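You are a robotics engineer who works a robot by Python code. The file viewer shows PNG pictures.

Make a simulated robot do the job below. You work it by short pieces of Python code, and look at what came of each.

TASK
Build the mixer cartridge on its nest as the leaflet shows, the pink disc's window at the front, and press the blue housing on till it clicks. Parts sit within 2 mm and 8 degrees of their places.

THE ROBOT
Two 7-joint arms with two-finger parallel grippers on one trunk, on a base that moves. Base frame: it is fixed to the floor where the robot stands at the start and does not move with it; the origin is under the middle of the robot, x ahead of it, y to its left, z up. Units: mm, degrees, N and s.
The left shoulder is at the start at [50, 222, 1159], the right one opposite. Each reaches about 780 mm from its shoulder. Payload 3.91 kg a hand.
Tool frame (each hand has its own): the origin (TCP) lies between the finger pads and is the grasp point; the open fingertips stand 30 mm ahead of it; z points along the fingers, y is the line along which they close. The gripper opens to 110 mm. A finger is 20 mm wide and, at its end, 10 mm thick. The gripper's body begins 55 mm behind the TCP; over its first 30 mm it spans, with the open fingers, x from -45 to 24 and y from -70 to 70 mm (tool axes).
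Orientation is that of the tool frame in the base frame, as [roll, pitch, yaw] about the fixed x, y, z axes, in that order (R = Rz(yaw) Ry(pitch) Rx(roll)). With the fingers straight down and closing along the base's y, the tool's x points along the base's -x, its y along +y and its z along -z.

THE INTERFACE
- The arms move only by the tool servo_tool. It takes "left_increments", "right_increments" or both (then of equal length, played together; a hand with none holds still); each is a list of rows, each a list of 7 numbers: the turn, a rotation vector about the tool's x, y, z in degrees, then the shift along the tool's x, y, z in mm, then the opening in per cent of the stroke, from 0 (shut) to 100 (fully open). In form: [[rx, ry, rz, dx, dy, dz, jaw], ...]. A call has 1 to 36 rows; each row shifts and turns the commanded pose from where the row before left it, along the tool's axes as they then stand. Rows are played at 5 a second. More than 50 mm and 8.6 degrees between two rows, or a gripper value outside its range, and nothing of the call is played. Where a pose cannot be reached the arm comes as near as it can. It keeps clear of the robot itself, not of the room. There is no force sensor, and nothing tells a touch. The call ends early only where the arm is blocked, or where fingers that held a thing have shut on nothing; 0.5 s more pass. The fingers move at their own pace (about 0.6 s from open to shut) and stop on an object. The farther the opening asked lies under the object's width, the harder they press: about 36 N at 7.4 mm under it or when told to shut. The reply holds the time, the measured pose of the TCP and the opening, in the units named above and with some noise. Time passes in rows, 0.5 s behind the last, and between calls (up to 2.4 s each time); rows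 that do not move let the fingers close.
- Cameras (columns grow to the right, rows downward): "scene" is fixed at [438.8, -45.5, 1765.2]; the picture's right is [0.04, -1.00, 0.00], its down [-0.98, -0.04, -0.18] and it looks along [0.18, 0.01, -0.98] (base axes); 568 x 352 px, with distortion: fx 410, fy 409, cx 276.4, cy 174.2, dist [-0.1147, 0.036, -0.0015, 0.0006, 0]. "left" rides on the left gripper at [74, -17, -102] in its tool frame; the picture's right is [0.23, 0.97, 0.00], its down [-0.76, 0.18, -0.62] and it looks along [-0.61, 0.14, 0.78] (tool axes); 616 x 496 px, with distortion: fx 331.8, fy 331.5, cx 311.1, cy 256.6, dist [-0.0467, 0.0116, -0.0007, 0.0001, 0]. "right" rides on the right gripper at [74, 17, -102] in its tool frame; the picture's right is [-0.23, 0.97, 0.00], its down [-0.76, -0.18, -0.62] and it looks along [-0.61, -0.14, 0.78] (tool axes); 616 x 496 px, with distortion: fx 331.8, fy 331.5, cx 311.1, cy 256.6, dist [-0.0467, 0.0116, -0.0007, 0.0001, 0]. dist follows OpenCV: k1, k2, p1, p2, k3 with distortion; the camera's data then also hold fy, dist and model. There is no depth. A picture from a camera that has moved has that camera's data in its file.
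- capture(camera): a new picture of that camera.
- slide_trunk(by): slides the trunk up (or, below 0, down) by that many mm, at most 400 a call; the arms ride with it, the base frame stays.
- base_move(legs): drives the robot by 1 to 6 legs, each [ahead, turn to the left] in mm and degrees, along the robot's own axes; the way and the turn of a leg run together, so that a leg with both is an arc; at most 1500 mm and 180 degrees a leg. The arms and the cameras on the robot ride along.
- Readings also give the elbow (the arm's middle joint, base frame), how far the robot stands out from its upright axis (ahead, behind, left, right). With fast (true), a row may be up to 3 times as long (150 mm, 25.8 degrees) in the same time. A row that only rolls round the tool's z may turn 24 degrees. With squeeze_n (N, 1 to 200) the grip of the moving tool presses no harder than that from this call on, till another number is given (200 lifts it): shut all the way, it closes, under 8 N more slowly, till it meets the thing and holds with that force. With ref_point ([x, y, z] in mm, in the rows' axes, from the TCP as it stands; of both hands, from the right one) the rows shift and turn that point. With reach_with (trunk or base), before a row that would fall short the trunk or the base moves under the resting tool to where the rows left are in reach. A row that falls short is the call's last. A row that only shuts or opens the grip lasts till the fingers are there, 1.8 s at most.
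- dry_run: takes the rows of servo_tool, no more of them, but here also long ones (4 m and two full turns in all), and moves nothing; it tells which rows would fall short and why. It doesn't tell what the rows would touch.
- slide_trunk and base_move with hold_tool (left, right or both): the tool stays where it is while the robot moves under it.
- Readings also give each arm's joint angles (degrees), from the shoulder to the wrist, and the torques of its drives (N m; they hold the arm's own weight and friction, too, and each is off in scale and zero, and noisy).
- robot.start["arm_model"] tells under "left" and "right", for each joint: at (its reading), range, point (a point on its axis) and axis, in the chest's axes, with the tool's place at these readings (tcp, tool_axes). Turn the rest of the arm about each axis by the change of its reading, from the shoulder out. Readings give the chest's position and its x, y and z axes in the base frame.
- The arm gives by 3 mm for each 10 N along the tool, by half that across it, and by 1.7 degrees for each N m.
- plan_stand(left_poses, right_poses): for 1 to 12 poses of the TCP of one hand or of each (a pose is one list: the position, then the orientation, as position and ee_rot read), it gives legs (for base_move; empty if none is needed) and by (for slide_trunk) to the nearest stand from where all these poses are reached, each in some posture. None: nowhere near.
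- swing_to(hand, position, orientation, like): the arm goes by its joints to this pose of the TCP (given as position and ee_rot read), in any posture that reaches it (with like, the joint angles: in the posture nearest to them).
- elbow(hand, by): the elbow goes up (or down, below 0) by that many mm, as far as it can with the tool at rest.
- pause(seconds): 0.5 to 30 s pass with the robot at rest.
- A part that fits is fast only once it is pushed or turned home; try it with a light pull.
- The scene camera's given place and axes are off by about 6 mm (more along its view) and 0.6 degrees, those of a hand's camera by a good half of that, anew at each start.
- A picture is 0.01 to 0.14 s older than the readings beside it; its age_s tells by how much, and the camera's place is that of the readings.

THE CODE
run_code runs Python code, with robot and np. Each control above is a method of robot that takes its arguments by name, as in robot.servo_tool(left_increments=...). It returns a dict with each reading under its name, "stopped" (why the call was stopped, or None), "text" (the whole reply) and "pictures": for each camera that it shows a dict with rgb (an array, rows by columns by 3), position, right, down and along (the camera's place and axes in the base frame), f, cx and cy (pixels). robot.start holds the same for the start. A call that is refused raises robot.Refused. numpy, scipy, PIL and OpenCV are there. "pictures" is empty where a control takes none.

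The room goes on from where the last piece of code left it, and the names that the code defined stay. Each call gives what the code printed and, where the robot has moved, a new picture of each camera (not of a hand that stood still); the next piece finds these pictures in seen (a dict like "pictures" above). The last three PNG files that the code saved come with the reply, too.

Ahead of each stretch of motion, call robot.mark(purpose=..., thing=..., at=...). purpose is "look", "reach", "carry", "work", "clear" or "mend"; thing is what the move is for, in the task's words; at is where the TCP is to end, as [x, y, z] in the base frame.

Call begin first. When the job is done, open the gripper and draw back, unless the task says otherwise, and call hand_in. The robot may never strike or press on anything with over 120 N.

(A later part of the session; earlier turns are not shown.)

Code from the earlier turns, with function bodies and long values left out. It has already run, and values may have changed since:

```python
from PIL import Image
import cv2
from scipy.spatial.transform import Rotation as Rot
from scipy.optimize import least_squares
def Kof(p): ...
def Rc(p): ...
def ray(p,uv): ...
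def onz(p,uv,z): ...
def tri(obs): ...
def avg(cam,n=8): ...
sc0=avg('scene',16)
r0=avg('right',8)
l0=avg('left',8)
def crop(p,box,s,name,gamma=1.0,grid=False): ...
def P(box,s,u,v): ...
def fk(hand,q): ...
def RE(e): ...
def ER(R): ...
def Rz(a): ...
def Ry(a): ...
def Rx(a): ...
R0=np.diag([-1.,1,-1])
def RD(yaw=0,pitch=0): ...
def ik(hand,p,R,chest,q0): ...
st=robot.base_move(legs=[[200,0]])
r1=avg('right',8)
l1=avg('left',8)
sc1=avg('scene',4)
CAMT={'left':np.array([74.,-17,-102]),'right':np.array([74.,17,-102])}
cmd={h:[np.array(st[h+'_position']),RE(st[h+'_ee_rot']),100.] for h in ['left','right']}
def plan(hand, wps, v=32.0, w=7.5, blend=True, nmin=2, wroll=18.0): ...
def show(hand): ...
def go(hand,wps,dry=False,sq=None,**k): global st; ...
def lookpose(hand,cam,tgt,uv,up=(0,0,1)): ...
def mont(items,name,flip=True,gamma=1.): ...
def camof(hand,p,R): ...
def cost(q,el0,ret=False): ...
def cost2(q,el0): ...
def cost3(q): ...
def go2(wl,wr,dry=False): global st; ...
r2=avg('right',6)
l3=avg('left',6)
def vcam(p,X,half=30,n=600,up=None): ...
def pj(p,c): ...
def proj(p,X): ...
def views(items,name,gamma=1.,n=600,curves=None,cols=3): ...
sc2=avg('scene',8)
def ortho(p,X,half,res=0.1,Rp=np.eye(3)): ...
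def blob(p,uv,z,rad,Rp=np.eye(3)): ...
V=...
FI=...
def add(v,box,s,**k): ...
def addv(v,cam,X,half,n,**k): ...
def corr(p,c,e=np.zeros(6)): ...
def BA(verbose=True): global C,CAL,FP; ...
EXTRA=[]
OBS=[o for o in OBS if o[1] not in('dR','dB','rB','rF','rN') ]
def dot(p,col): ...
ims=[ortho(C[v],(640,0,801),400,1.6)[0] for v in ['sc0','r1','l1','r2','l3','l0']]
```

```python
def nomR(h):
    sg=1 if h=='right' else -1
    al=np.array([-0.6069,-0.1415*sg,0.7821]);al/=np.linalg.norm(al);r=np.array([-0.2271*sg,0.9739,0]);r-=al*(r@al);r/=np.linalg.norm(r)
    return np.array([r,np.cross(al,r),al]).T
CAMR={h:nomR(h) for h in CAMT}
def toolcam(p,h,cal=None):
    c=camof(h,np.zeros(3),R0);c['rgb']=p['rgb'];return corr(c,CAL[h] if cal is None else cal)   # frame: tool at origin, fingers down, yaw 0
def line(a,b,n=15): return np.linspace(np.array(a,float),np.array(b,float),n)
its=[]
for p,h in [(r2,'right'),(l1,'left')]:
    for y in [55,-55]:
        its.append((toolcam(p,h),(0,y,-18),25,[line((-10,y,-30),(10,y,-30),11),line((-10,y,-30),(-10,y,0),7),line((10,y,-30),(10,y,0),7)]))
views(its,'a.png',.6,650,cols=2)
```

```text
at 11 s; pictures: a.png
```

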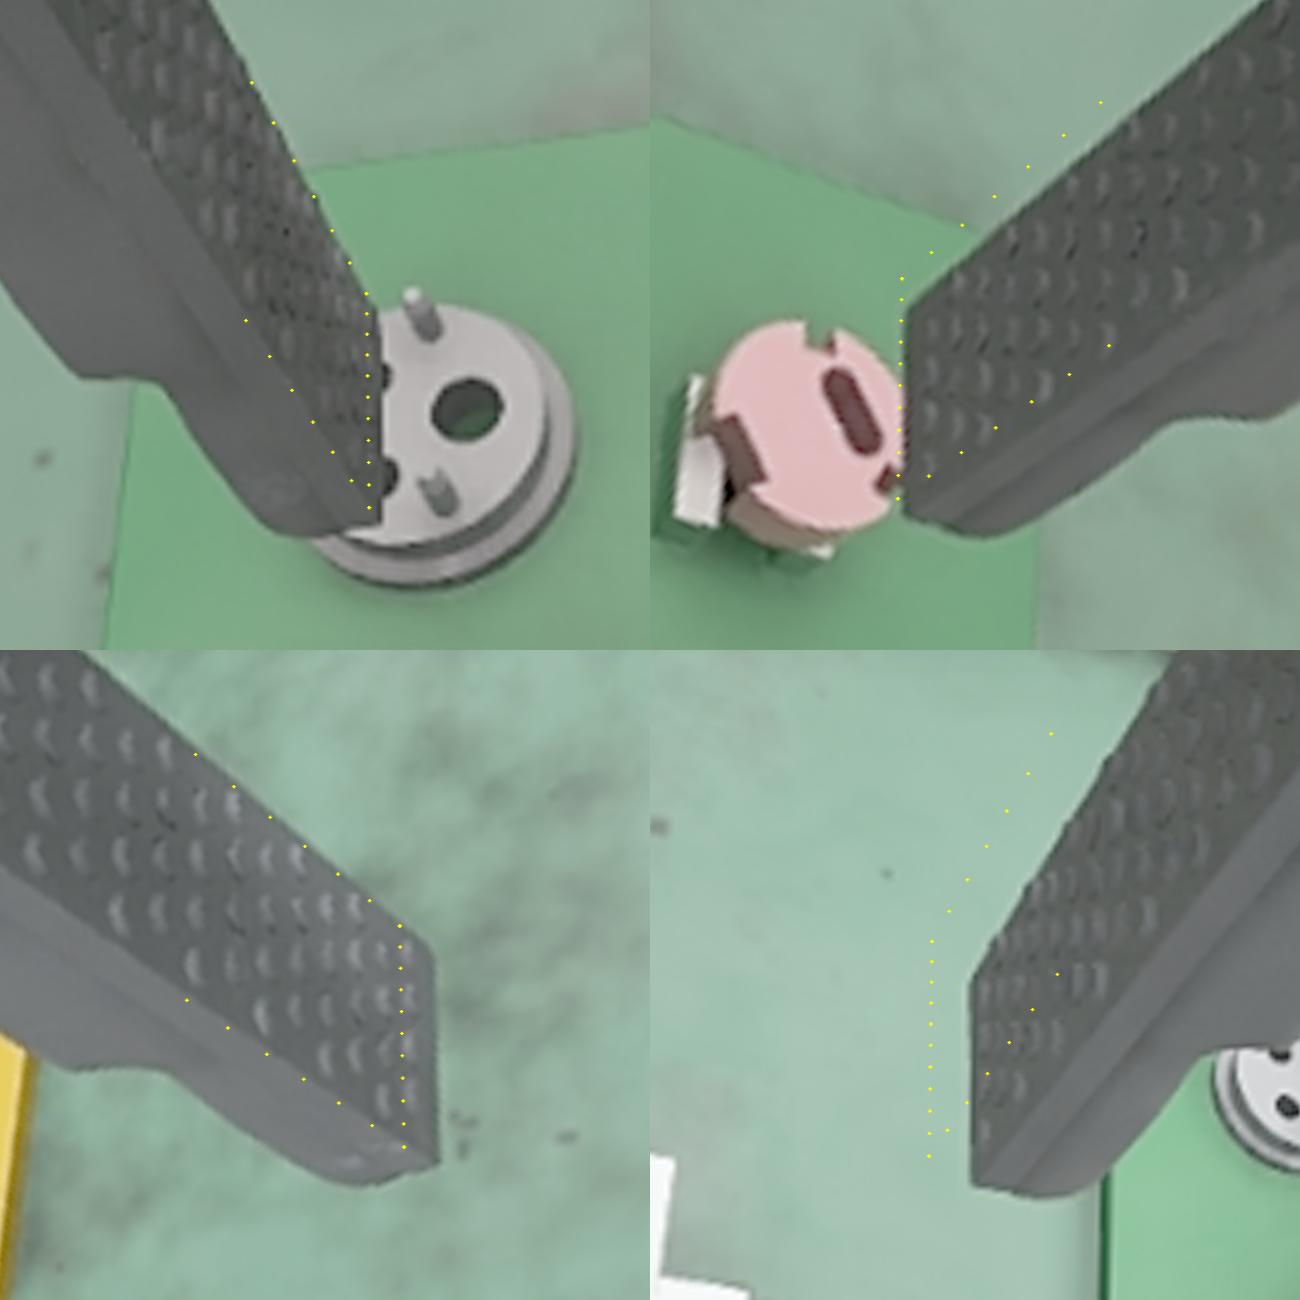

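```python
FT=[]
for it,h,y,pk in zip(its,['right','right','left','left'],[55,-55,54.8,-54.8],[[(378,313),(381,523)],[(908,308),(902,513)],[(433,950),(439,1163)],[(970,985),(972,1182)]]):
    m=vcam(it[0],it[1],it[2],650)['map']
    for x,(a,b) in zip([9.4,-9.4],pk): FT.append((h,np.array([x,y,-30]),m[b%650,a%650].astype(float)))
TC={h:camof(h,np.zeros(3),R0) for h in CAMT}
def BA(verbose=True):
    global C,CAL,FP,EV
    from collections import Counter
    cn=Counter(o[1] for o in OBS);fs=sorted(f for f in cn if cn[f]>1);vs=list(V);cams=['scene','left','right']
    X0=[tri([(V[v][1],u) for v,g,u in OBS if g==f])[0] for f in fs]
    ob={v:([fs.index(f) for w,f,u in OBS if w==v and f in fs],np.array([u for w,f,u in OBS if w==v and f in fs])) for v in vs}
    groups=[[i for i,f in enumerate(fs) if f[0] in g] for g in ['t','s','cd','w','g']]
    def un(x):
        cal=dict(zip(cams,x[:18].reshape(3,6)));b=x[18:21];e=x[21:21+6*len(vs)].reshape(-1,6);X=x[21+6*len(vs):].reshape(-1,3)
        cs={}
        for v,ee in zip(vs,e):
            if v in('r0','l0'):
                ee=ee+np.r_[np.array([b[0],b[1],0])+np.cross([0,0,np.radians(b[2])],V[v][1]['position']),0,0,b[2]]
            cs[v]=corr(V[v][1],cal[V[v][0]],ee)
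        return cal,b,e,X,cs
    def f(x):
        cal,b,e,X,cs=un(x)
        r=[cal['scene']/[5,5,9,.5,.5,.5],cal['left']/[2.5,2.5,3,.3,.3,.3],cal['right']/[2.5,2.5,3,.3,.3,.3],b/[3,3,.2],(e/[.45,.45,.45,.06,.06,.06]).ravel()]
        for v in vs:
            if len(ob[v][0]):
                d=((proj(cs[v],X[ob[v][0]])-ob[v][1])/.25).ravel();r.append(d/(1+(d/2)**2)**.25)
        for g in groups:
            if g: d=(X[g,2]-X[g,2].mean())/.3;r.append(d/(1+(d/2)**2)**.25)
        tc={h:corr(TC[h],cal[h]) for h in TC}
        for h,Y,u in FT: r.append((proj(tc[h],Y)-u)/.8)
        return np.concatenate(r)
    s=least_squares(f,np.r_[np.zeros(21+6*len(vs)),np.ravel(X0)],x_scale='jac',max_nfev=25);cal,b,e,X,cs=un(s.x)
    C,CAL,FP,EV=cs,cal,dict(zip(fs,X)),dict(zip(vs,e));sd=np.sqrt(np.diag(np.linalg.inv(s.jac.T@s.jac)))
    print('cost',s.cost,'cal',cal,'sd right',sd[12:18],'b',b,'fingers',s.fun[-16:]*.8,'table',X[groups[0],2].mean() if groups[0] else 0)
    if verbose:
        for v,ee in zip(vs,e):
            if len(ob[v][0]):
                d=proj(cs[v],X[ob[v][0]])-ob[v][1];print(v,ee,len(d),'rms',np.sqrt((d**2).mean()).round(2),[(fs[i],dd.round(1).tolist()) for i,dd in zip(ob[v][0],d) if np.linalg.norm(dd)>.7])
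        for k in fs:
            if k[0]!='t': print(k,FP[k],end='; ')
        print()
BA(False)
# table spots
def hp(im):
    g=np.log(im.mean(2)+10);return g-cv2.GaussianBlur(g,(0,0),14)
def green(im): return ((im[...,1]>im[...,0]*0.97)&(im.mean(2)>45)&(im.mean(2)<175)).mean()>.97 and np.median(im[...,1]/(im[...,0]+1))>1.08
TP={}
def tmatch(v,p,zt,thr=.8):
    n=0
    for k,(ref,X) in TP.items():
        if ref==v: continue
        u=proj(p,X)
        if not(10<u[0]<p['rgb'].shape[1]-10 and 10<u[1]<330) or (X-p['position'])@p['along']<.5*np.linalg.norm(X-p['position']): continue
        Xr=onz(C[ref],[o[2] for o in OBS if o[:2]==(ref,k)][0],zt)
        a=ortho(C[ref],Xr,18,.3)[0];b,W,_=ortho(p,Xr,18,.3)
        if not green(b): continue
        a=hp(a)[25:-25,25:-25];b=hp(b);r=cv2.matchTemplate(b,a,cv2.TM_CCOEFF_NORMED);i,j=np.unravel_index(r.argmax(),r.shape)
        if r.max()<thr or min(i,j)<1 or max(i,j)>49: continue
        di=.5*(r[i-1,j]-r[i+1,j])/(r[i-1,j]+r[i+1,j]-2*r[i,j]);dj=.5*(r[i,j-1]-r[i,j+1])/(r[i,j-1]+r[i,j+1]-2*r[i,j])
        OBS.append((v,k,proj(p,Xr+[-(i+di-25)*.3,-(j+dj-25)*.3,0])));n+=1
    return n
ZT=799.
for ref in ['l1','r1']:
    im,W,_=ortho(C[ref],(620,0,ZT),420,1.);g=np.log(im.mean(2)+10);d=cv2.GaussianBlur(g,(0,0),4)-cv2.GaussianBlur(g,(0,0),1)
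    pk=(d==cv2.dilate(d,np.ones((25,25))))&(d>.07)
    for X in W[pk]:
        if not 470<X[0]<790 or any(np.linalg.norm(X-t[1])<20 for t in TP.values()): continue
        if (505<X[0]<740 and -300<X[1]<-10) or (550<X[0]<660 and 30<X[1]<160): continue
        if green(ortho(C[ref],X,18,.5)[0]):
            k='t%d'%len(TP);TP[k]=(ref,X);OBS.append((ref,k,proj(C[ref],X)))
print(len(TP),[(v,tmatch(v,C[v],ZT)) for v in V])
BA()
```

```text
cost 28.86145767098185 cal {'scene': array([ -3.68,  -1.64, -12.88,  -0.24,  -0.62,  -0.16]), 'left': array([ 2.51,  2.52,  4.7 ,  0.18, -0.06,  0.26]), 'right': array([ 0.8 ,  0.69, -3.67,  0.44,  0.18, -0.05])} sd right [0.38 0.41 0.46 0.13 0.11 0.08] b [ 2.44 -1.02 -0.05] fingers [-0.02 -0.86 -0.14  0.42  0.2   0.36 -0.45  0.1  -0.21 -0.25 -0.32 -0.38  0.24  1.3   0.57 -0.29] table 0
33 [('sc0', 24), ('r0', 8), ('l0', 6), ('r1', 3), ('l1', 0), ('r2', 4), ('l3', 11)]
cost 43.09015042283746 cal {'scene': array([ -3.14,  -3.48, -12.41,  -0.33,  -0.62,  -0.24]), 'left': array([ 2.74,  1.99,  4.39,  0.01, -0.13,  0.18]), 'right': array([ 1.48,  0.42, -3.81,  0.31, -0.01, -0.08])} sd right [0.29 0.33 0.43 0.1  0.08 0.07] b [ 1.73 -0.89 -0.02] fingers [-0.3  -0.97 -0.49  0.32  0.14  0.13 -0.55 -0.05 -0.41 -0.   -0.5   0.01  0.48  1.44  0.79  0.02] table 797.7186290185068
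sc0 [0.02 0.03 0.04 0.01 0.01 0.  ] 40 rms 0.14 [('sNL', [-0.6, -0.7])]
r0 [ 0.05  0.55 -0.24  0.03  0.03  0.05] 14 rms 0.07 []
l0 [-0.01 -0.57  0.32 -0.07 -0.02 -0.05] 12 rms 0.1 []
r1 [-0.13  0.47  0.29  0.06 -0.01 -0.  ] 25 rms 0.07 []
l1 [-0.44 -0.25  0.33  0.02  0.02 -0.02] 27 rms 0.09 []
r2 [ 0.51 -0.21  0.31 -0.05 -0.03 -0.03] 13 rms 0.07 []
l3 [ 0.01 -0.01 -1.04  0.01  0.06  0.03] 20 rms 0.08 []
cFL [627.88 118.65 827.51]; cFR [624.85  75.48 827.74]; cNL [579.01 121.25 827.66]; cNR [576.24  78.41 827.54]; dB [622.72  89.45 827.87]; dR [623.6  104.39 827.84]; gB [673.26 -84.77 815.63]; gF [680.46 -71.52 815.62]; gN [665.2  -72.14 815.71]; pW [ 668.1  -241.87  821.8 ]; rB [ 676.16 -156.33  818.32]; rF [ 685.63 -166.99  813.16]; rN [ 672.69 -170.8   819.49]; sFL [719.27 -40.65 806.79]; sFR [ 705.16 -275.83  806.5 ]; sNL [543.81 -30.59 806.38]; sNR [ 530.17 -265.82  806.49]; wB [ 587.63 -217.83  811.99]; wF [ 602.1  -214.15  811.94]; wL [ 591.71 -203.39  812.02];
at 11 s; pictures: none, as the robot has not moved
```

```python
J=lambda w:w/110*100
robot.mark(purpose='reach',thing='grey base',at=[673,-77.5,837])
go('right',[((671,-80,885),RD(25),J(62)),((673,-77.5,860),RD(25),J(62))])
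def snap(name=None,n=5):
    p=avg('right',n)
    if name: V[name]=('right',p)
    R=Rc(p)@CAMR['right'].T;t=p['position']-R@CAMT['right'];pf,Rf,_=fk('right',st['right_joint angles'])
    print('tcp: cam',t,'read',st['right_position'],'fk',pf+st['chest position'],'cmd',cmd['right'][0])
    c=corr(p,CAL['right']);c['tcp']=t;c['R']=R;c['raw']=p;c['cmd']=list(cmd['right']);c['st']=st;return c
r3=snap('r3');l4=avg('left',5)
def LC(p):
    c=dict(C['l3']);c['rgb']=p['rgb'];return c
print(l4['position'],l3['position'])
views([(r3,(673,-77.5,815),32),(LC(l4),(673,-77.5,825),45)],'a.png',.9,700)
```

```text
right t 13.0 pos [671.5, -79.4, 861.4] rot [-179.9, -0.2, -154.9] grip 61.8 | meas-cmd [-1.5 -1.9  1.4] [-0.18  0.14  0.1 ] stopped None
   q [76.1, 17.9, -88.2, 70.0, -101.6, 83.4, -152.4] tau [15.28, -1.51, 5.2, 1.11, 0.1, 0.11, 0.04] chest [152.9, 1.1, 1158.6]
tcp: cam [672.99 -80.39 862.39] read [671.5, -79.4, 861.4] fk [672.44 -79.25 861.5 ] cmd [673.  -77.5 860. ]
[416.9 318.8 940.4] [417.1 318.9 940.1]
at 13 s; pictures: scene, right, a.png
```

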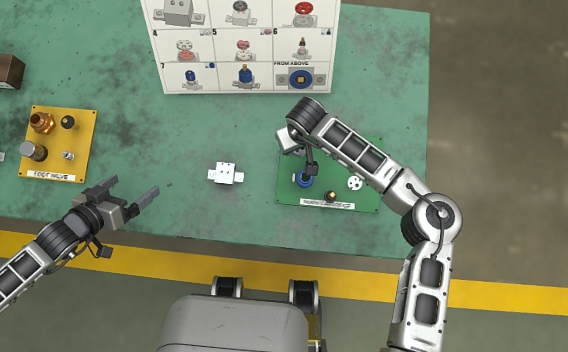

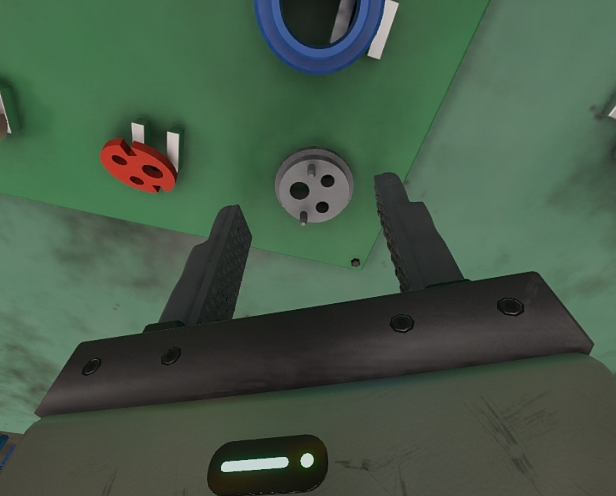

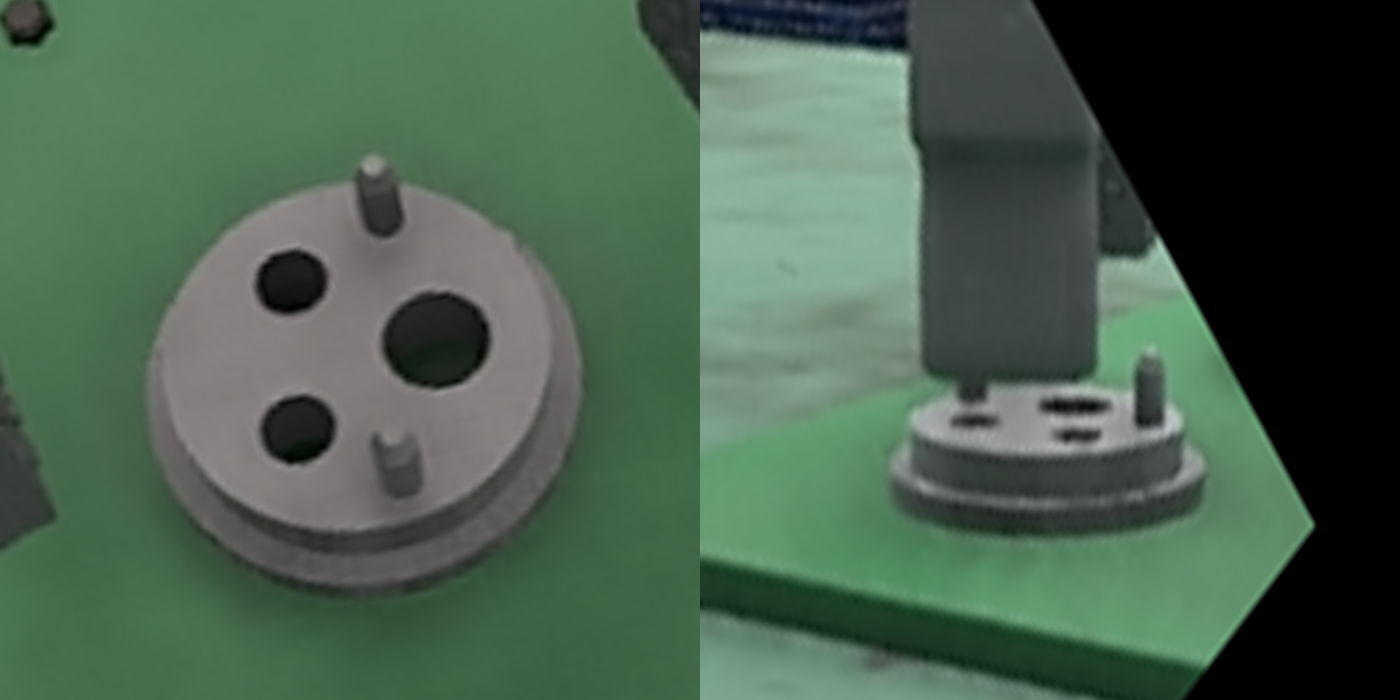

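```python
from scipy.ndimage import map_coordinates
def circ(x,y,z,r,a0=0,a1=360,n=None):
    n=n or 48;a=np.radians(np.linspace(a0,a1,n));return np.c_[x+r*np.cos(a),y+r*np.sin(a),np.full(n,float(z))]
def sil(cl,x,y,r,z0,z1,n=6):
    d=cl[:2]-[x,y];D=np.linalg.norm(d);a=np.arctan2(d[1],d[0]);b=np.arccos(min(r/D,1))
    return [line((x+r*np.cos(a+s*b),y+r*np.sin(a+s*b),z0),(x+r*np.cos(a+s*b),y+r*np.sin(a+s*b),z1),n) for s in(1,-1)]
def PR(d): return np.array([d['x'],d['y'],d['z']]),Rot.from_rotvec(np.radians([d.get('tx',0),d.get('ty',0),0])).as_matrix()@Rz(d['yaw'])
def setPR(d,p,R):
    d=dict(d);n=R[:,2];ax=np.cross([0,0,1],n);s=np.linalg.norm(ax);rv=ax/(s+1e-12)*np.arctan2(s,n[2]);Q=Rot.from_rotvec(rv).as_matrix().T@R
    d.update(x=p[0],y=p[1],z=p[2],tx=np.degrees(rv[0]),ty=np.degrees(rv[1]),yaw=np.degrees(np.arctan2(Q[1,0],Q[0,0])));return d
def m_grey(d,cl):
    H=d['H'];c=[circ(0,0,H,d['R1'],n=64),circ(0,0,d['h'],d['R1']),circ(0,0,d['h'],d['R0']),circ(0,0,0,d['R0']),circ(-d['a'],0,H,d['rb'],n=32)]
    so=[(0,0,d['R1'],0,H),(0,0,d['R0'],0,d['h'])]
    for s in(1,-1):
        c+=[circ(d['b'],s*d['c'],H,d['rs'],n=24)]+sil(cl,d['px'],s*d['py'],d['pr'],H+1,H+7);so.append((d['px'],s*d['py'],d['pr'],H,H+10))
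    return c+sil(cl,0,0,d['R1'],d['h']+1,H-1,4)+sil(cl,0,0,d['R0'],1,d['h']-1,4),so
def incyl(Y,so):
    m=np.zeros(Y.shape[:-1],bool)
    for x,y,r,z0,z1 in so: m|=(np.hypot(Y[...,0]-x,Y[...,1]-y)<r-.15)&(Y[...,2]>z0+.1)&(Y[...,2]<z1-.1)
    return m
def edges(d,p):
    t,R=PR(d);cs,so=d['m'](d,R.T@(p['position']-t))
    X=np.vstack(cs)@R.T+t;T=np.vstack([np.gradient(c,axis=0) for c in cs])@R.T
    return X,T,so
def visible(d,p,X,so,others=()):
    t,R=PR(d);dr=p['position']-X;dr/=np.linalg.norm(dr,axis=1)[:,None]
    Y=X[:,None]+dr[:,None]*np.r_[np.arange(.4,20,.4),np.arange(20,110,1.5)][None,:,None]
    hid=incyl((Y-t)@R,so).any(1)
    for o in others:
        t2,R2=PR(o);hid|=incyl((Y-t2)@R2,[(x,y,r+.4,a,b) for x,y,r,a,b in o['m'](o,R2.T@(p['position']-t2))[1]]).any(1)
    if 'hand' in p:
        tp,Rh,w=p['hand'];Z=(Y-tp)@Rh;ay=np.abs(Z[...,1])
        hid|=((np.abs(Z[...,0])<11.3)&(ay>w/2-.6)&(ay<w/2+np.where(Z[...,2]>3,11,18))&(Z[...,2]<31)).any(1)
    u=proj(p,X);h,w=p['rgb'].shape[:2]
    return ~hid&(u[:,0]>3)&(u[:,0]<w-4)&(u[:,1]>3)&(u[:,1]<h-4)
def vis(d,p,others=()):
    X,T,so=edges(d,p);return X[visible(d,p,X,so,others)]
def fit(d,ps,free,rng=(3,2,1.2,1.),others=(),quiet=False,prior=None):
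    d=dict(d);free=free.split();d0=dict(d)
    for rg_ in rng:
        M=[]
        for p in ps:
            X,T,so=edges(d,p);ok=visible(d,p,X,so,others);u=proj(p,X);tt=proj(p,X+.01*T)-u;tt/=np.linalg.norm(tt,axis=1)[:,None]+1e-12;nn=np.c_[-tt[:,1],tt[:,0]]
            s=np.arange(-rg_-.5,rg_+.501,.1)
            if '_sp' not in p or p['_sp'][0] is not p['rgb']:
                from scipy.ndimage import spline_filter
                p['_sp']=(p['rgb'],[spline_filter(p['rgb'][...,k].astype(float)) for k in range(3)])
            I=0
            for o in(-.6,0,.6):
                Q=u[:,None]+s[None,:,None]*nn[:,None]+o*tt[:,None]
                I=I+np.stack([map_coordinates(a,[Q[...,1],Q[...,0]],order=3,prefilter=False,mode='mirror') for a in p['_sp'][1]],-1)/3
            g=np.linalg.norm(I[:,10:]-I[:,:-10],axis=2);k=g.argmax(1);gm=g.max(1);ok&=(k>0)&(k<g.shape[1]-1)&(gm>p.get('gmin',8))
            M.append((ok,(u+s[5:-5][k][:,None]*nn)[ok],nn[ok],np.clip(gm[ok]/40,.3,1)))
        def f(x):
            e=dict(d);e.update(zip(free,x))
            r=[((proj(p,edges(e,p)[0][ok])-q)*nn).sum(1)*w for p,(ok,q,nn,w) in zip(ps,M)]
            return np.concatenate(r+[[(e[k]-d0[k])*(prior or {}).get(k,.01) for k in free]])
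        s=least_squares(f,[d[k] for k in free],loss='cauchy',f_scale=.3,diff_step=None);d.update(zip(free,map(float,s.x)))
    if not quiet:
        sd=np.sqrt(np.diag(np.linalg.pinv(s.jac.T@s.jac)))*.25
        print(' '.join('%s=%.2f(%.2f)'%(k,d[k],e) for k,e in zip(free,sd)),'| n',[int(m[0].sum()) for m in M],'mad %.2f'%np.median(np.abs(s.fun)))
    return d
POSE='x y z yaw tx ty'
add('r3',(0,0),1,gB=(299,190),gN=(327,181),gF=(322,207),sFL=(355,262),rB=(152.3,171),rN=(119,160),rF=(136,181))
print(tmatch('r3',r3,797.7));BA()
def hand_of(c,w): c['hand']=(c['tcp'],c['R'],w)
r3c=dict(C['r3']);r3c['hand']=(r3['tcp'],r3['R'],62)
grey=dict(m=m_grey,x=673,y=-77.5,z=805.7,yaw=92,tx=0,ty=0,H=10,h=4.5,R1=18,R0=20.5,a=7.5,b=5.5,c=7.5,rb=4.8,rs=3.3,px=-3,py=13.5,pr=1.9)
grey=fit(grey,[r3c,C['l3']],'x y z yaw');grey=fit(grey,[r3c,C['l3']],'x y z yaw H h R1 R0 a b c rb rs px py pr')
views([(p,(673,-77.5,815),26,[vis(grey,p)]) for p in (r3c,C['l3'])],'a.png',.9,700)
```

```text
0
cost 50.72170123875038 cal {'scene': array([ -3.28,  -3.33, -12.69,  -0.31,  -0.59,  -0.25]), 'left': array([ 2.76,  1.95,  4.44, -0.  , -0.14,  0.17]), 'right': array([ 1.6 ,  0.29, -3.86,  0.26, -0.05, -0.06])} sd right [0.28 0.31 0.41 0.09 0.07 0.07] b [ 1.6  -1.1  -0.01] fingers [-0.36 -1.05 -0.57  0.26  0.16  0.12 -0.57 -0.02 -0.34  0.03 -0.42  0.04  0.47  1.45  0.78  0.02] table 797.5896270455138
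sc0 [0.02 0.03 0.04 0.01 0.   0.01] 40 rms 0.14 [('sNL', [-0.6, -0.7])]
r0 [-0.02  0.55 -0.29  0.03  0.04  0.06] 14 rms 0.07 []
l0 [ 0.05 -0.58  0.29 -0.06 -0.02 -0.05] 12 rms 0.1 []
r1 [-0.21  0.39  0.34  0.04  0.    0.02] 25 rms 0.08 []
l1 [-0.45 -0.34  0.38  0.01  0.02 -0.  ] 27 rms 0.11 []
r2 [ 0.61 -0.35  0.28 -0.07 -0.04 -0.01] 13 rms 0.09 []
l3 [ 0.03 -0.03 -1.12  0.02  0.06  0.02] 20 rms 0.1 []
r3 [-0.02  0.33  0.08  0.06 -0.   -0.06] 7 rms 0.15 []
cFL [628.02 118.48 827.36]; cFR [625.02  75.3  827.58]; cNL [579.12 121.08 827.49]; cNR [576.35  78.22 827.37]; dB [622.87  89.25 827.71]; dR [623.74 104.2  827.68]; gB [673.4  -85.03 815.51]; gF [680.32 -71.6  815.42]; gN [665.22 -72.41 815.5 ]; pW [ 668.32 -242.17  821.8 ]; rB [ 676.38 -156.54  818.25]; rF [ 686.09 -167.26  813.22]; rN [ 672.97 -171.08  819.64]; sFL [719.22 -40.85 806.55]; sFR [ 705.5  -276.21  806.32]; sNL [543.95 -30.82 806.22]; sNR [ 530.32 -266.14  806.31]; wB [ 587.84 -218.12  811.82]; wF [ 602.33 -214.45  811.78]; wL [ 591.92 -203.66  811.85]; 
x=672.99(0.03) y=-77.55(0.02) z=805.51(0.03) yaw=92.25(0.20) | n [241, 252] mad 0.20
x=672.98(0.02) y=-77.52(0.02) z=805.64(0.06) yaw=93.09(0.10) H=9.90(0.07) h=3.77(0.08) R1=17.74(0.02) R0=20.52(0.02) a=7.52(0.04) b=5.50(0.03) c=7.55(0.03) rb=4.91(0.03) rs=3.39(0.02) px=-3.50(0.04) py=13.11(0.05) pr=1.94(0.03) | n [254, 244] mad 0.10
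at 13 s; pictures: a.png
```

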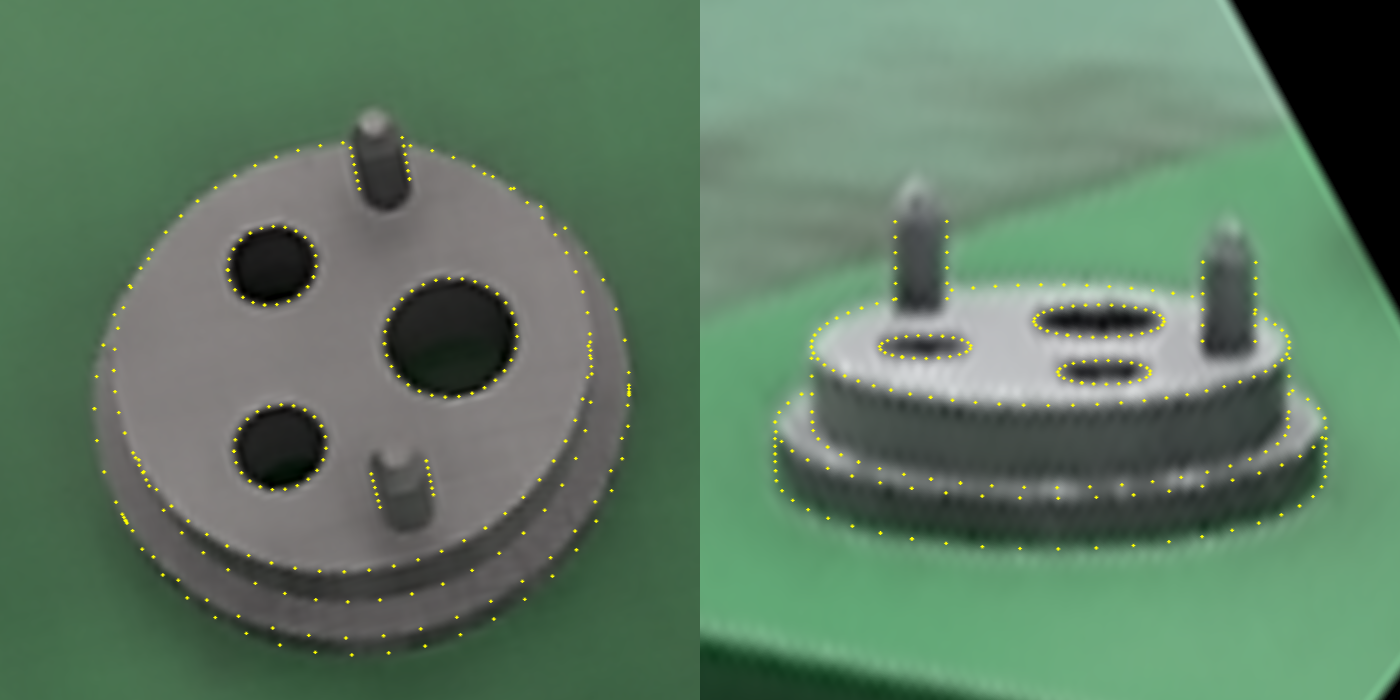

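```python
def est(c): 
    s=c['st'];return (c['tcp']+np.array(s['right_position'])+fk('right',s['right_joint angles'])[0]+s['chest position'])/3
OFF=est(r3)-cmd['right'][0];print(OFF)
go('right',[(np.array([673,-77.5,840.8])-OFF,RD(25),J(50),12)])
r4=snap();l5=avg('left',5)
def fing(c,w,t=None):
    t=c['tcp'] if t is None else t;out=[]
    for s in(1,-1): out+=[line((-9.4,s*w/2,30),(9.4,s*w/2,30),9),line((-9.4,s*(w/2+9),30),(9.4,s*(w/2+9),30),9)]
    return [o@c['R'].T+t for o in out]
hand_of(r4,50);g2=fit(grey,[r4],'x y z yaw');dt=PR(grey)[0]-PR(g2)[0];print('tcp by vision',r4['tcp']+dt)
views([(r4,(673,-77.5,815),40,fing(r4,50)),(LC(l5),(673,-77.5,815),40,fing(r4,50,r4['tcp']+dt))],'a.png',.9,700)
```

```text
[-0.69 -2.18  1.76]
right t 14.2 pos [675.1, -74.9, 841.9] rot [-179.8, -0.2, -154.8] grip 48.9 | meas-cmd [1.41 0.42 2.86] [-0.27  0.1   0.2 ] stopped None
   q [74.3, 16.2, -89.1, 67.0, -102.6, 81.2, -153.3] tau [15.02, -0.77, 5.24, 1.5, 0.0, -0.02, 0.05] chest [152.9, 1.1, 1158.6]
tcp: cam [675.36 -75.27 840.72] read [675.1, -74.9, 841.9] fk [674.23 -75.   840.54] cmd [673.69 -75.32 839.04]
x=673.37(0.05) y=-76.83(0.02) z=805.08(0.10) yaw=92.71(0.11) | n [249] mad 0.10
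tcp by vision [674.97 -75.96 841.28]
at 14 s; pictures: scene, right, a.png
```

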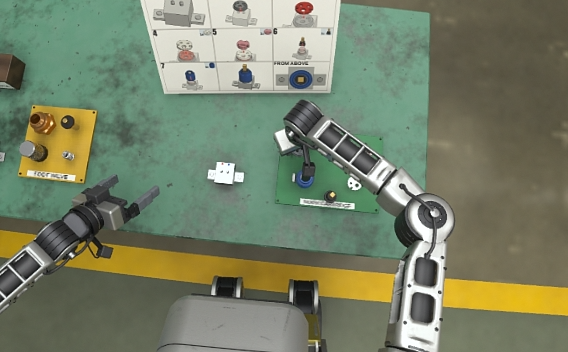

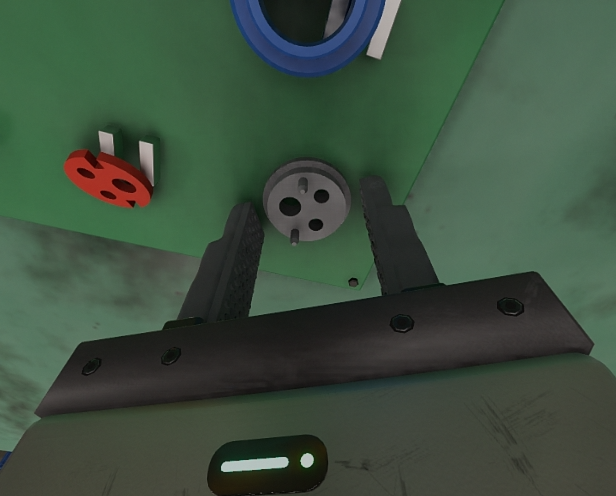

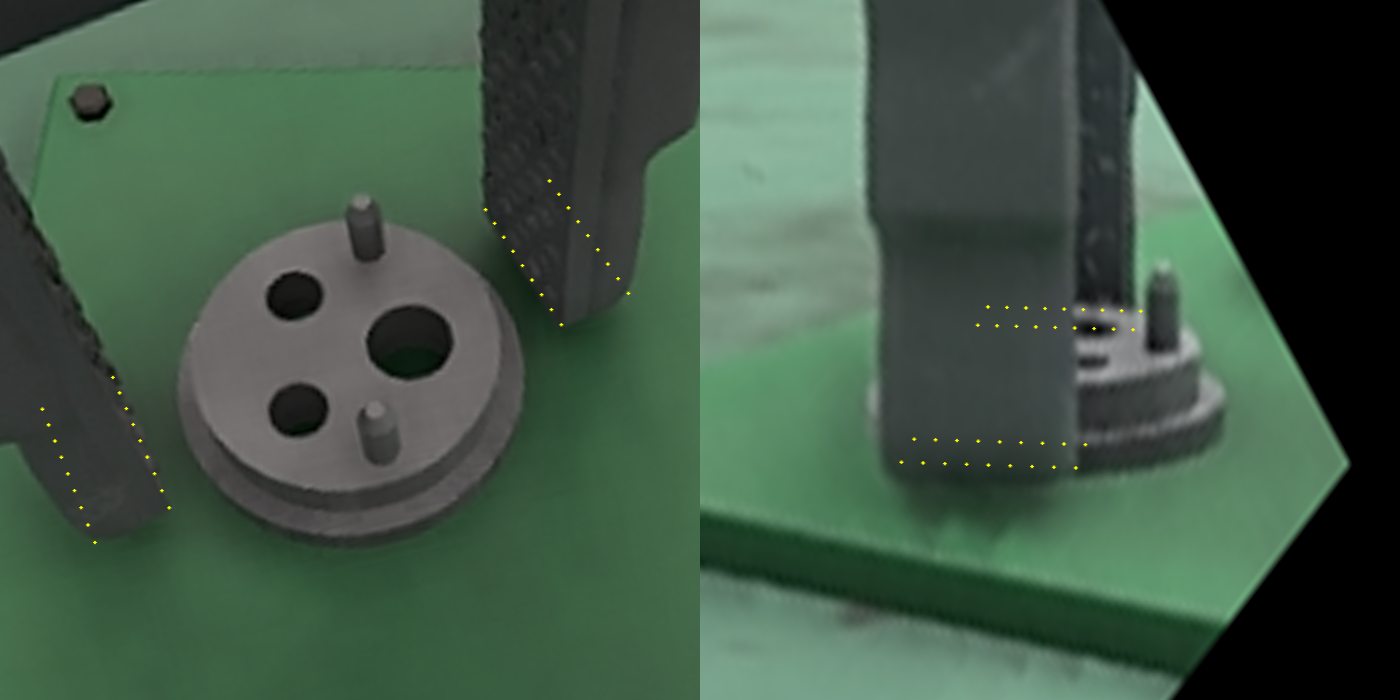

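```python
def m_nest(d,cl):
    x0,x1,w=d['x0'],d['x1'],d['w']
    c=[line((x0,-w+1,0),(x0,w-1,0)),line((x1,-w+1,0),(x1,w-1,0)),line((x0+1,w,0),(x1-1,w,0)),line((x0+1,-w,0),(x1-1,-w,0))];so=[]
    for s in(1,-1):
        c+=sil(cl,5.5,s*d['c'],d['r'],.7,d['h']-.5)+[circ(5.5,s*d['c'],0,d['r'],n=20)];so.append((5.5,s*d['c'],d['r']+.14,0,7.5))
    return c,so
nest=dict(m=m_nest,x=599.3,y=98.4,z=827.55,yaw=-3.4,x0=-21.5,x1=27,w=21.5,c=7.5,r=3,h=4.5)
nest=fit(nest,[C['l3'],C['l1'],C['r1'],C['r0']],'x y z yaw',rng=(1.5,1));nest=fit(nest,[C['l3'],C['l1'],C['r1'],C['r0']],'x y z yaw x0 x1 w r',rng=(1.5,1))
views([(LC(l4),(670,-75,825),30,fing(r3,62,np.array([672.97,-80.06,862.47]))),(C['l3'],(602,98,830),30,[vis(nest,C['l3'])])],'a.png',.9,700)
```

```text
x=599.50(0.03) y=98.10(0.04) z=827.57(0.04) yaw=-3.14(0.16) | n [100, 95, 91, 103] mad 0.22
x=599.53(0.04) y=98.11(0.03) z=827.37(0.04) yaw=-3.28(0.12) x0=-21.95(0.07) x1=27.57(0.08) w=21.90(0.05) r=2.98(0.03) | n [98, 95, 90, 98] mad 0.12
at 14 s; pictures: a.png
```

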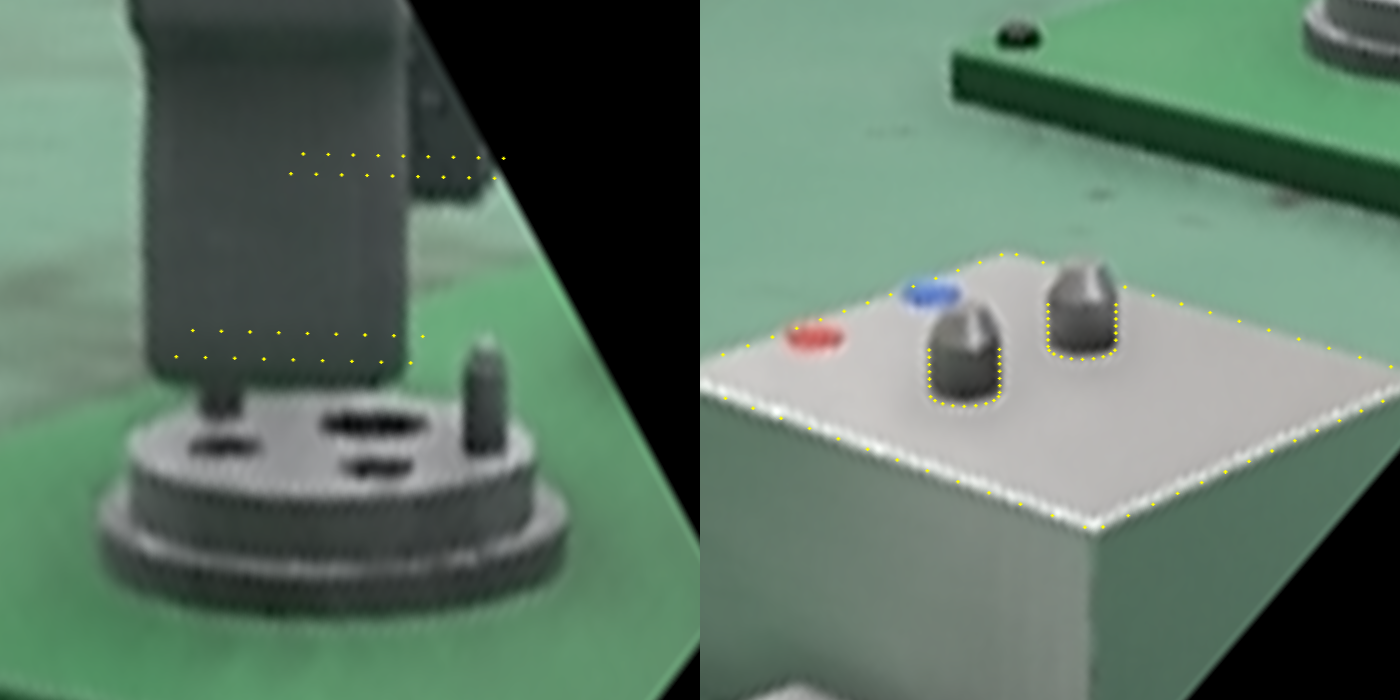

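```python
def grip(w,sq=None,n=1):
    global st
    kw=dict(right_increments=[[0,0,0,0,0,0,J(w)]]*n)
    if sq: kw['squeeze_n']=sq
    st=robot.servo_tool(**kw);cmd['right'][2]=J(w);show('right')
def rel(d,R=None,w=None,v=12,**k):
    c=cmd['right'];return go('right',[(c[0]+np.array(d),c[1] if R is None else R@c[1],c[2] if w is None else J(w),v)],**k)
rel([-2.5,-1.7,1.4],nmin=1)
grip(0,25)
r5=snap();l6=avg('left',5);hand_of(r5,36)
g2=fit(grey,[r5],POSE)
def inhand(d,c):
    t,R=PR(d);return c['R'].T@(t-c['tcp']),c['R'].T@R
def fromhand(d,ih,c): return setPR(d,c['tcp']+c['R']@ih[0],c['R']@ih[1])
ih=inhand(g2,r5);print(ih[0],ER(R0@ih[1]))
views([(r5,(673,-77.5,815),40,[vis(g2,r5)]),(LC(l6),(673,-77.5,815),40)],'a.png',.9,700)
```

```text
right t 14.9 pos [671.7, -77.6, 841.5] rot [-179.8, -0.2, -154.8] grip 48.9 | meas-cmd [ 0.51 -0.58  1.06] [-0.27  0.1   0.2 ] stopped None
   q [74.4, 17.0, -89.1, 68.3, -102.6, 81.4, -152.9] tau [15.31, -0.9, 5.27, 1.42, 0.05, 0.08, 0.07] chest [152.9, 1.1, 1158.6]
right t 16.3 pos [671.7, -77.6, 841.6] rot [-179.8, -0.2, -154.8] grip 34.5 | meas-cmd [ 0.51 -0.58  1.16] [-0.27  0.1   0.2 ] stopped None
   q [74.4, 17.0, -89.1, 68.3, -102.5, 81.4, -152.9] tau [14.94, -1.31, 5.22, 1.33, 0.0, 0.05, 0.07] chest [152.9, 1.1, 1158.6]
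tcp: cam [672.82 -78.54 843.31] read [671.7, -77.6, 841.6] fk [671.54 -77.24 842.15] cmd [671.19 -77.02 840.44]
x=673.37(0.12) y=-78.60(0.04) z=805.67(0.16) yaw=92.92(0.10) tx=-0.23(0.19) ty=0.12(0.23) | n [212] mad 0.09
[-0.59 -0.21 37.64] [ 0.01  0.05 67.75]
at 16 s; pictures: scene, right, a.png
```

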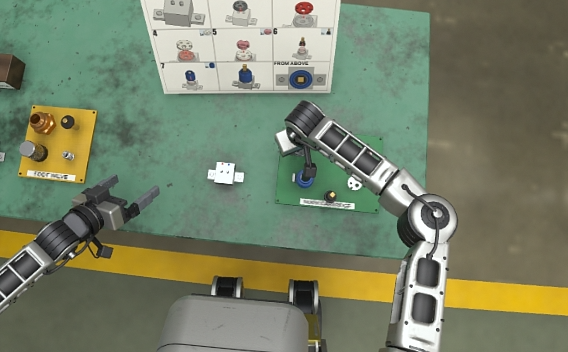

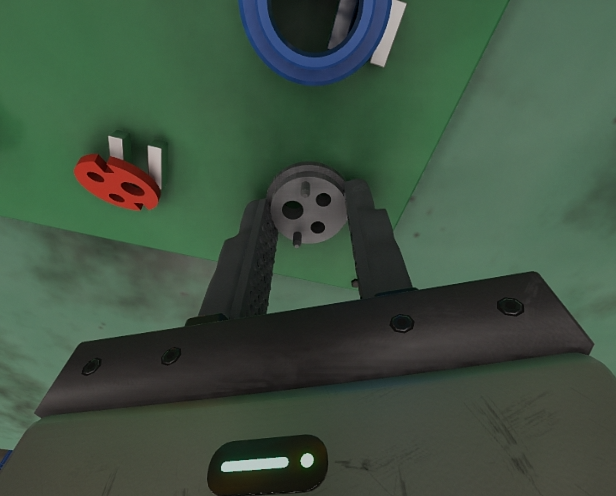

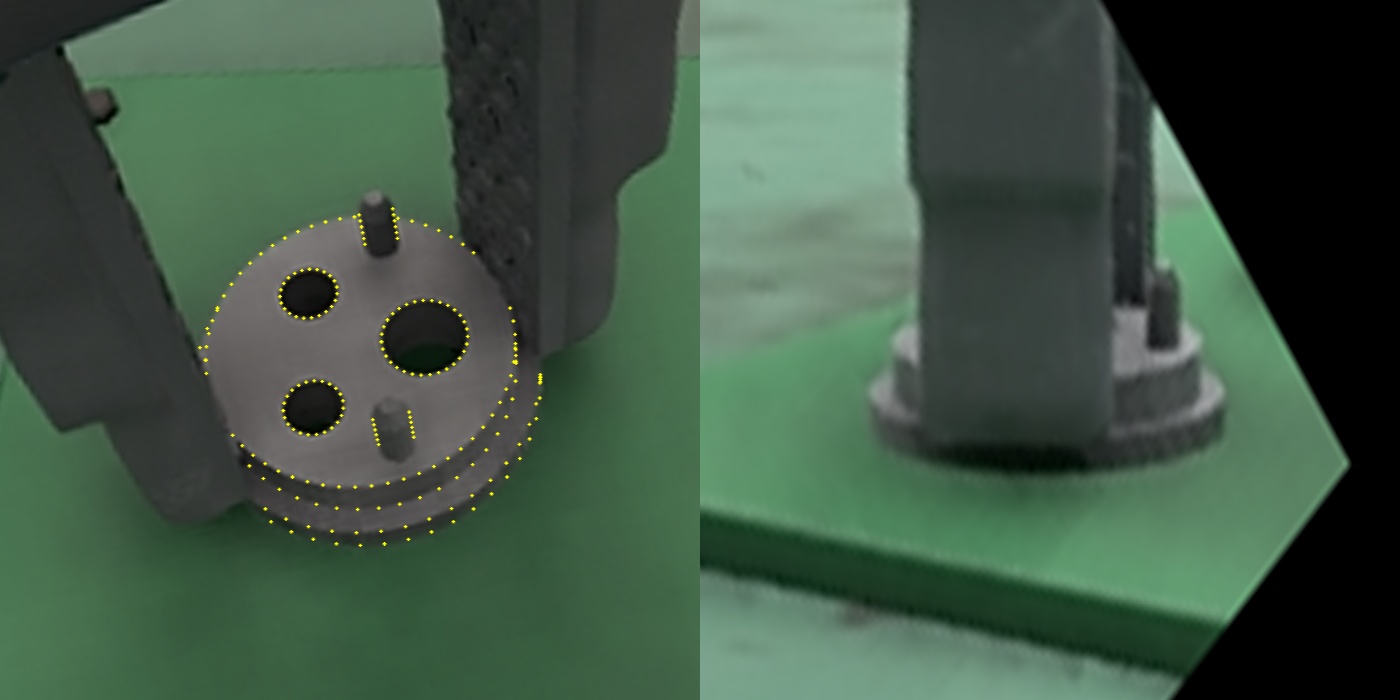

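```python
def tcp_for(ih,p,yaw):
    R=Rz(yaw)@ih[1].T;return np.array(p,float)-R@ih[0],R
NY=-3.3;NC=np.array([599.5,98.1,827.5])
p,R=tcp_for(ih,NC+[0,0,13],NY);print(p,ER(R))
OFF=np.array([.3,-.5,1.7]);c=cmd['right']
robot.mark(purpose='carry',thing='grey base',at=(p-[0,0,13]).round().tolist())
wp=[(c[0]+[0,0,25],c[1],0,22),(c[0]+[-10,25,52],Rz(-12)@c[1],0),(p-OFF+[4,-10,16],Rz(4)@R,0),(p-OFF,R,0,12)]
go('right',wp,dry=True);go('right',wp)
def look(d,ih,X,w,name=None,others=(),half=35,gam=.9):
    global rr,ll
    rr=snap(name);hand_of(rr,w);ll=LC(avg('left',5));ll['hand']=rr['hand']
    e=fit(fromhand(d,ih,rr),[rr],POSE);i2=inhand(e,rr);print('in hand',i2[0],ER(R0@i2[1]))
    e2=fit(e,[ll],'x y z',others=others)
    views([(rr,X,half,[vis(e,rr)]+[vis(o,rr,[e]+[q for q in others if q is not o]) for o in others]),(ll,X,half,[vis(e2,ll,others)]+[vis(o,ll,[e2]+[q for q in others if q is not o]) for o in others])],'a.png',gam,750)
    return e,e2
e,e2=look(grey,ih,NC+[0,0,10],36,'r6',[nest],40)
```

```text
[599.48  98.73 878.14] [179.96   0.03 108.95]
17 every row is in reach
right t 20.2 pos [601.4, 100.0, 875.9] rot [179.9, 0.0, 108.7] grip 34.5 | meas-cmd [ 2.22  0.77 -0.54] [ 0.05 -0.05 -0.25] stopped None
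   q [74.0, -7.1, -85.5, 63.4, -107.1, 88.5, -38.5] tau [13.83, -2.28, 5.01, 2.1, -0.03, 0.05, 0.1] chest [152.9, 1.2, 1158.6]
tcp: cam [601.77  99.17 875.16] read [601.4, 100.0, 875.9] fk [601.09  99.96 876.45] cmd [599.18  99.23 876.44]
x=601.81(0.03) y=98.66(0.10) z=837.56(0.14) yaw=-3.56(0.11) tx=0.22(0.21) ty=-0.17(0.17) | n [203] mad 0.09
in hand [-0.55 -0.18 37.6 ] [ 0.11 -0.09 67.72]
x=601.51(1.02) y=96.80(1.23) z=837.91(0.54) | n [78] mad 0.24
at 20 s; pictures: scene, right, a.png
```

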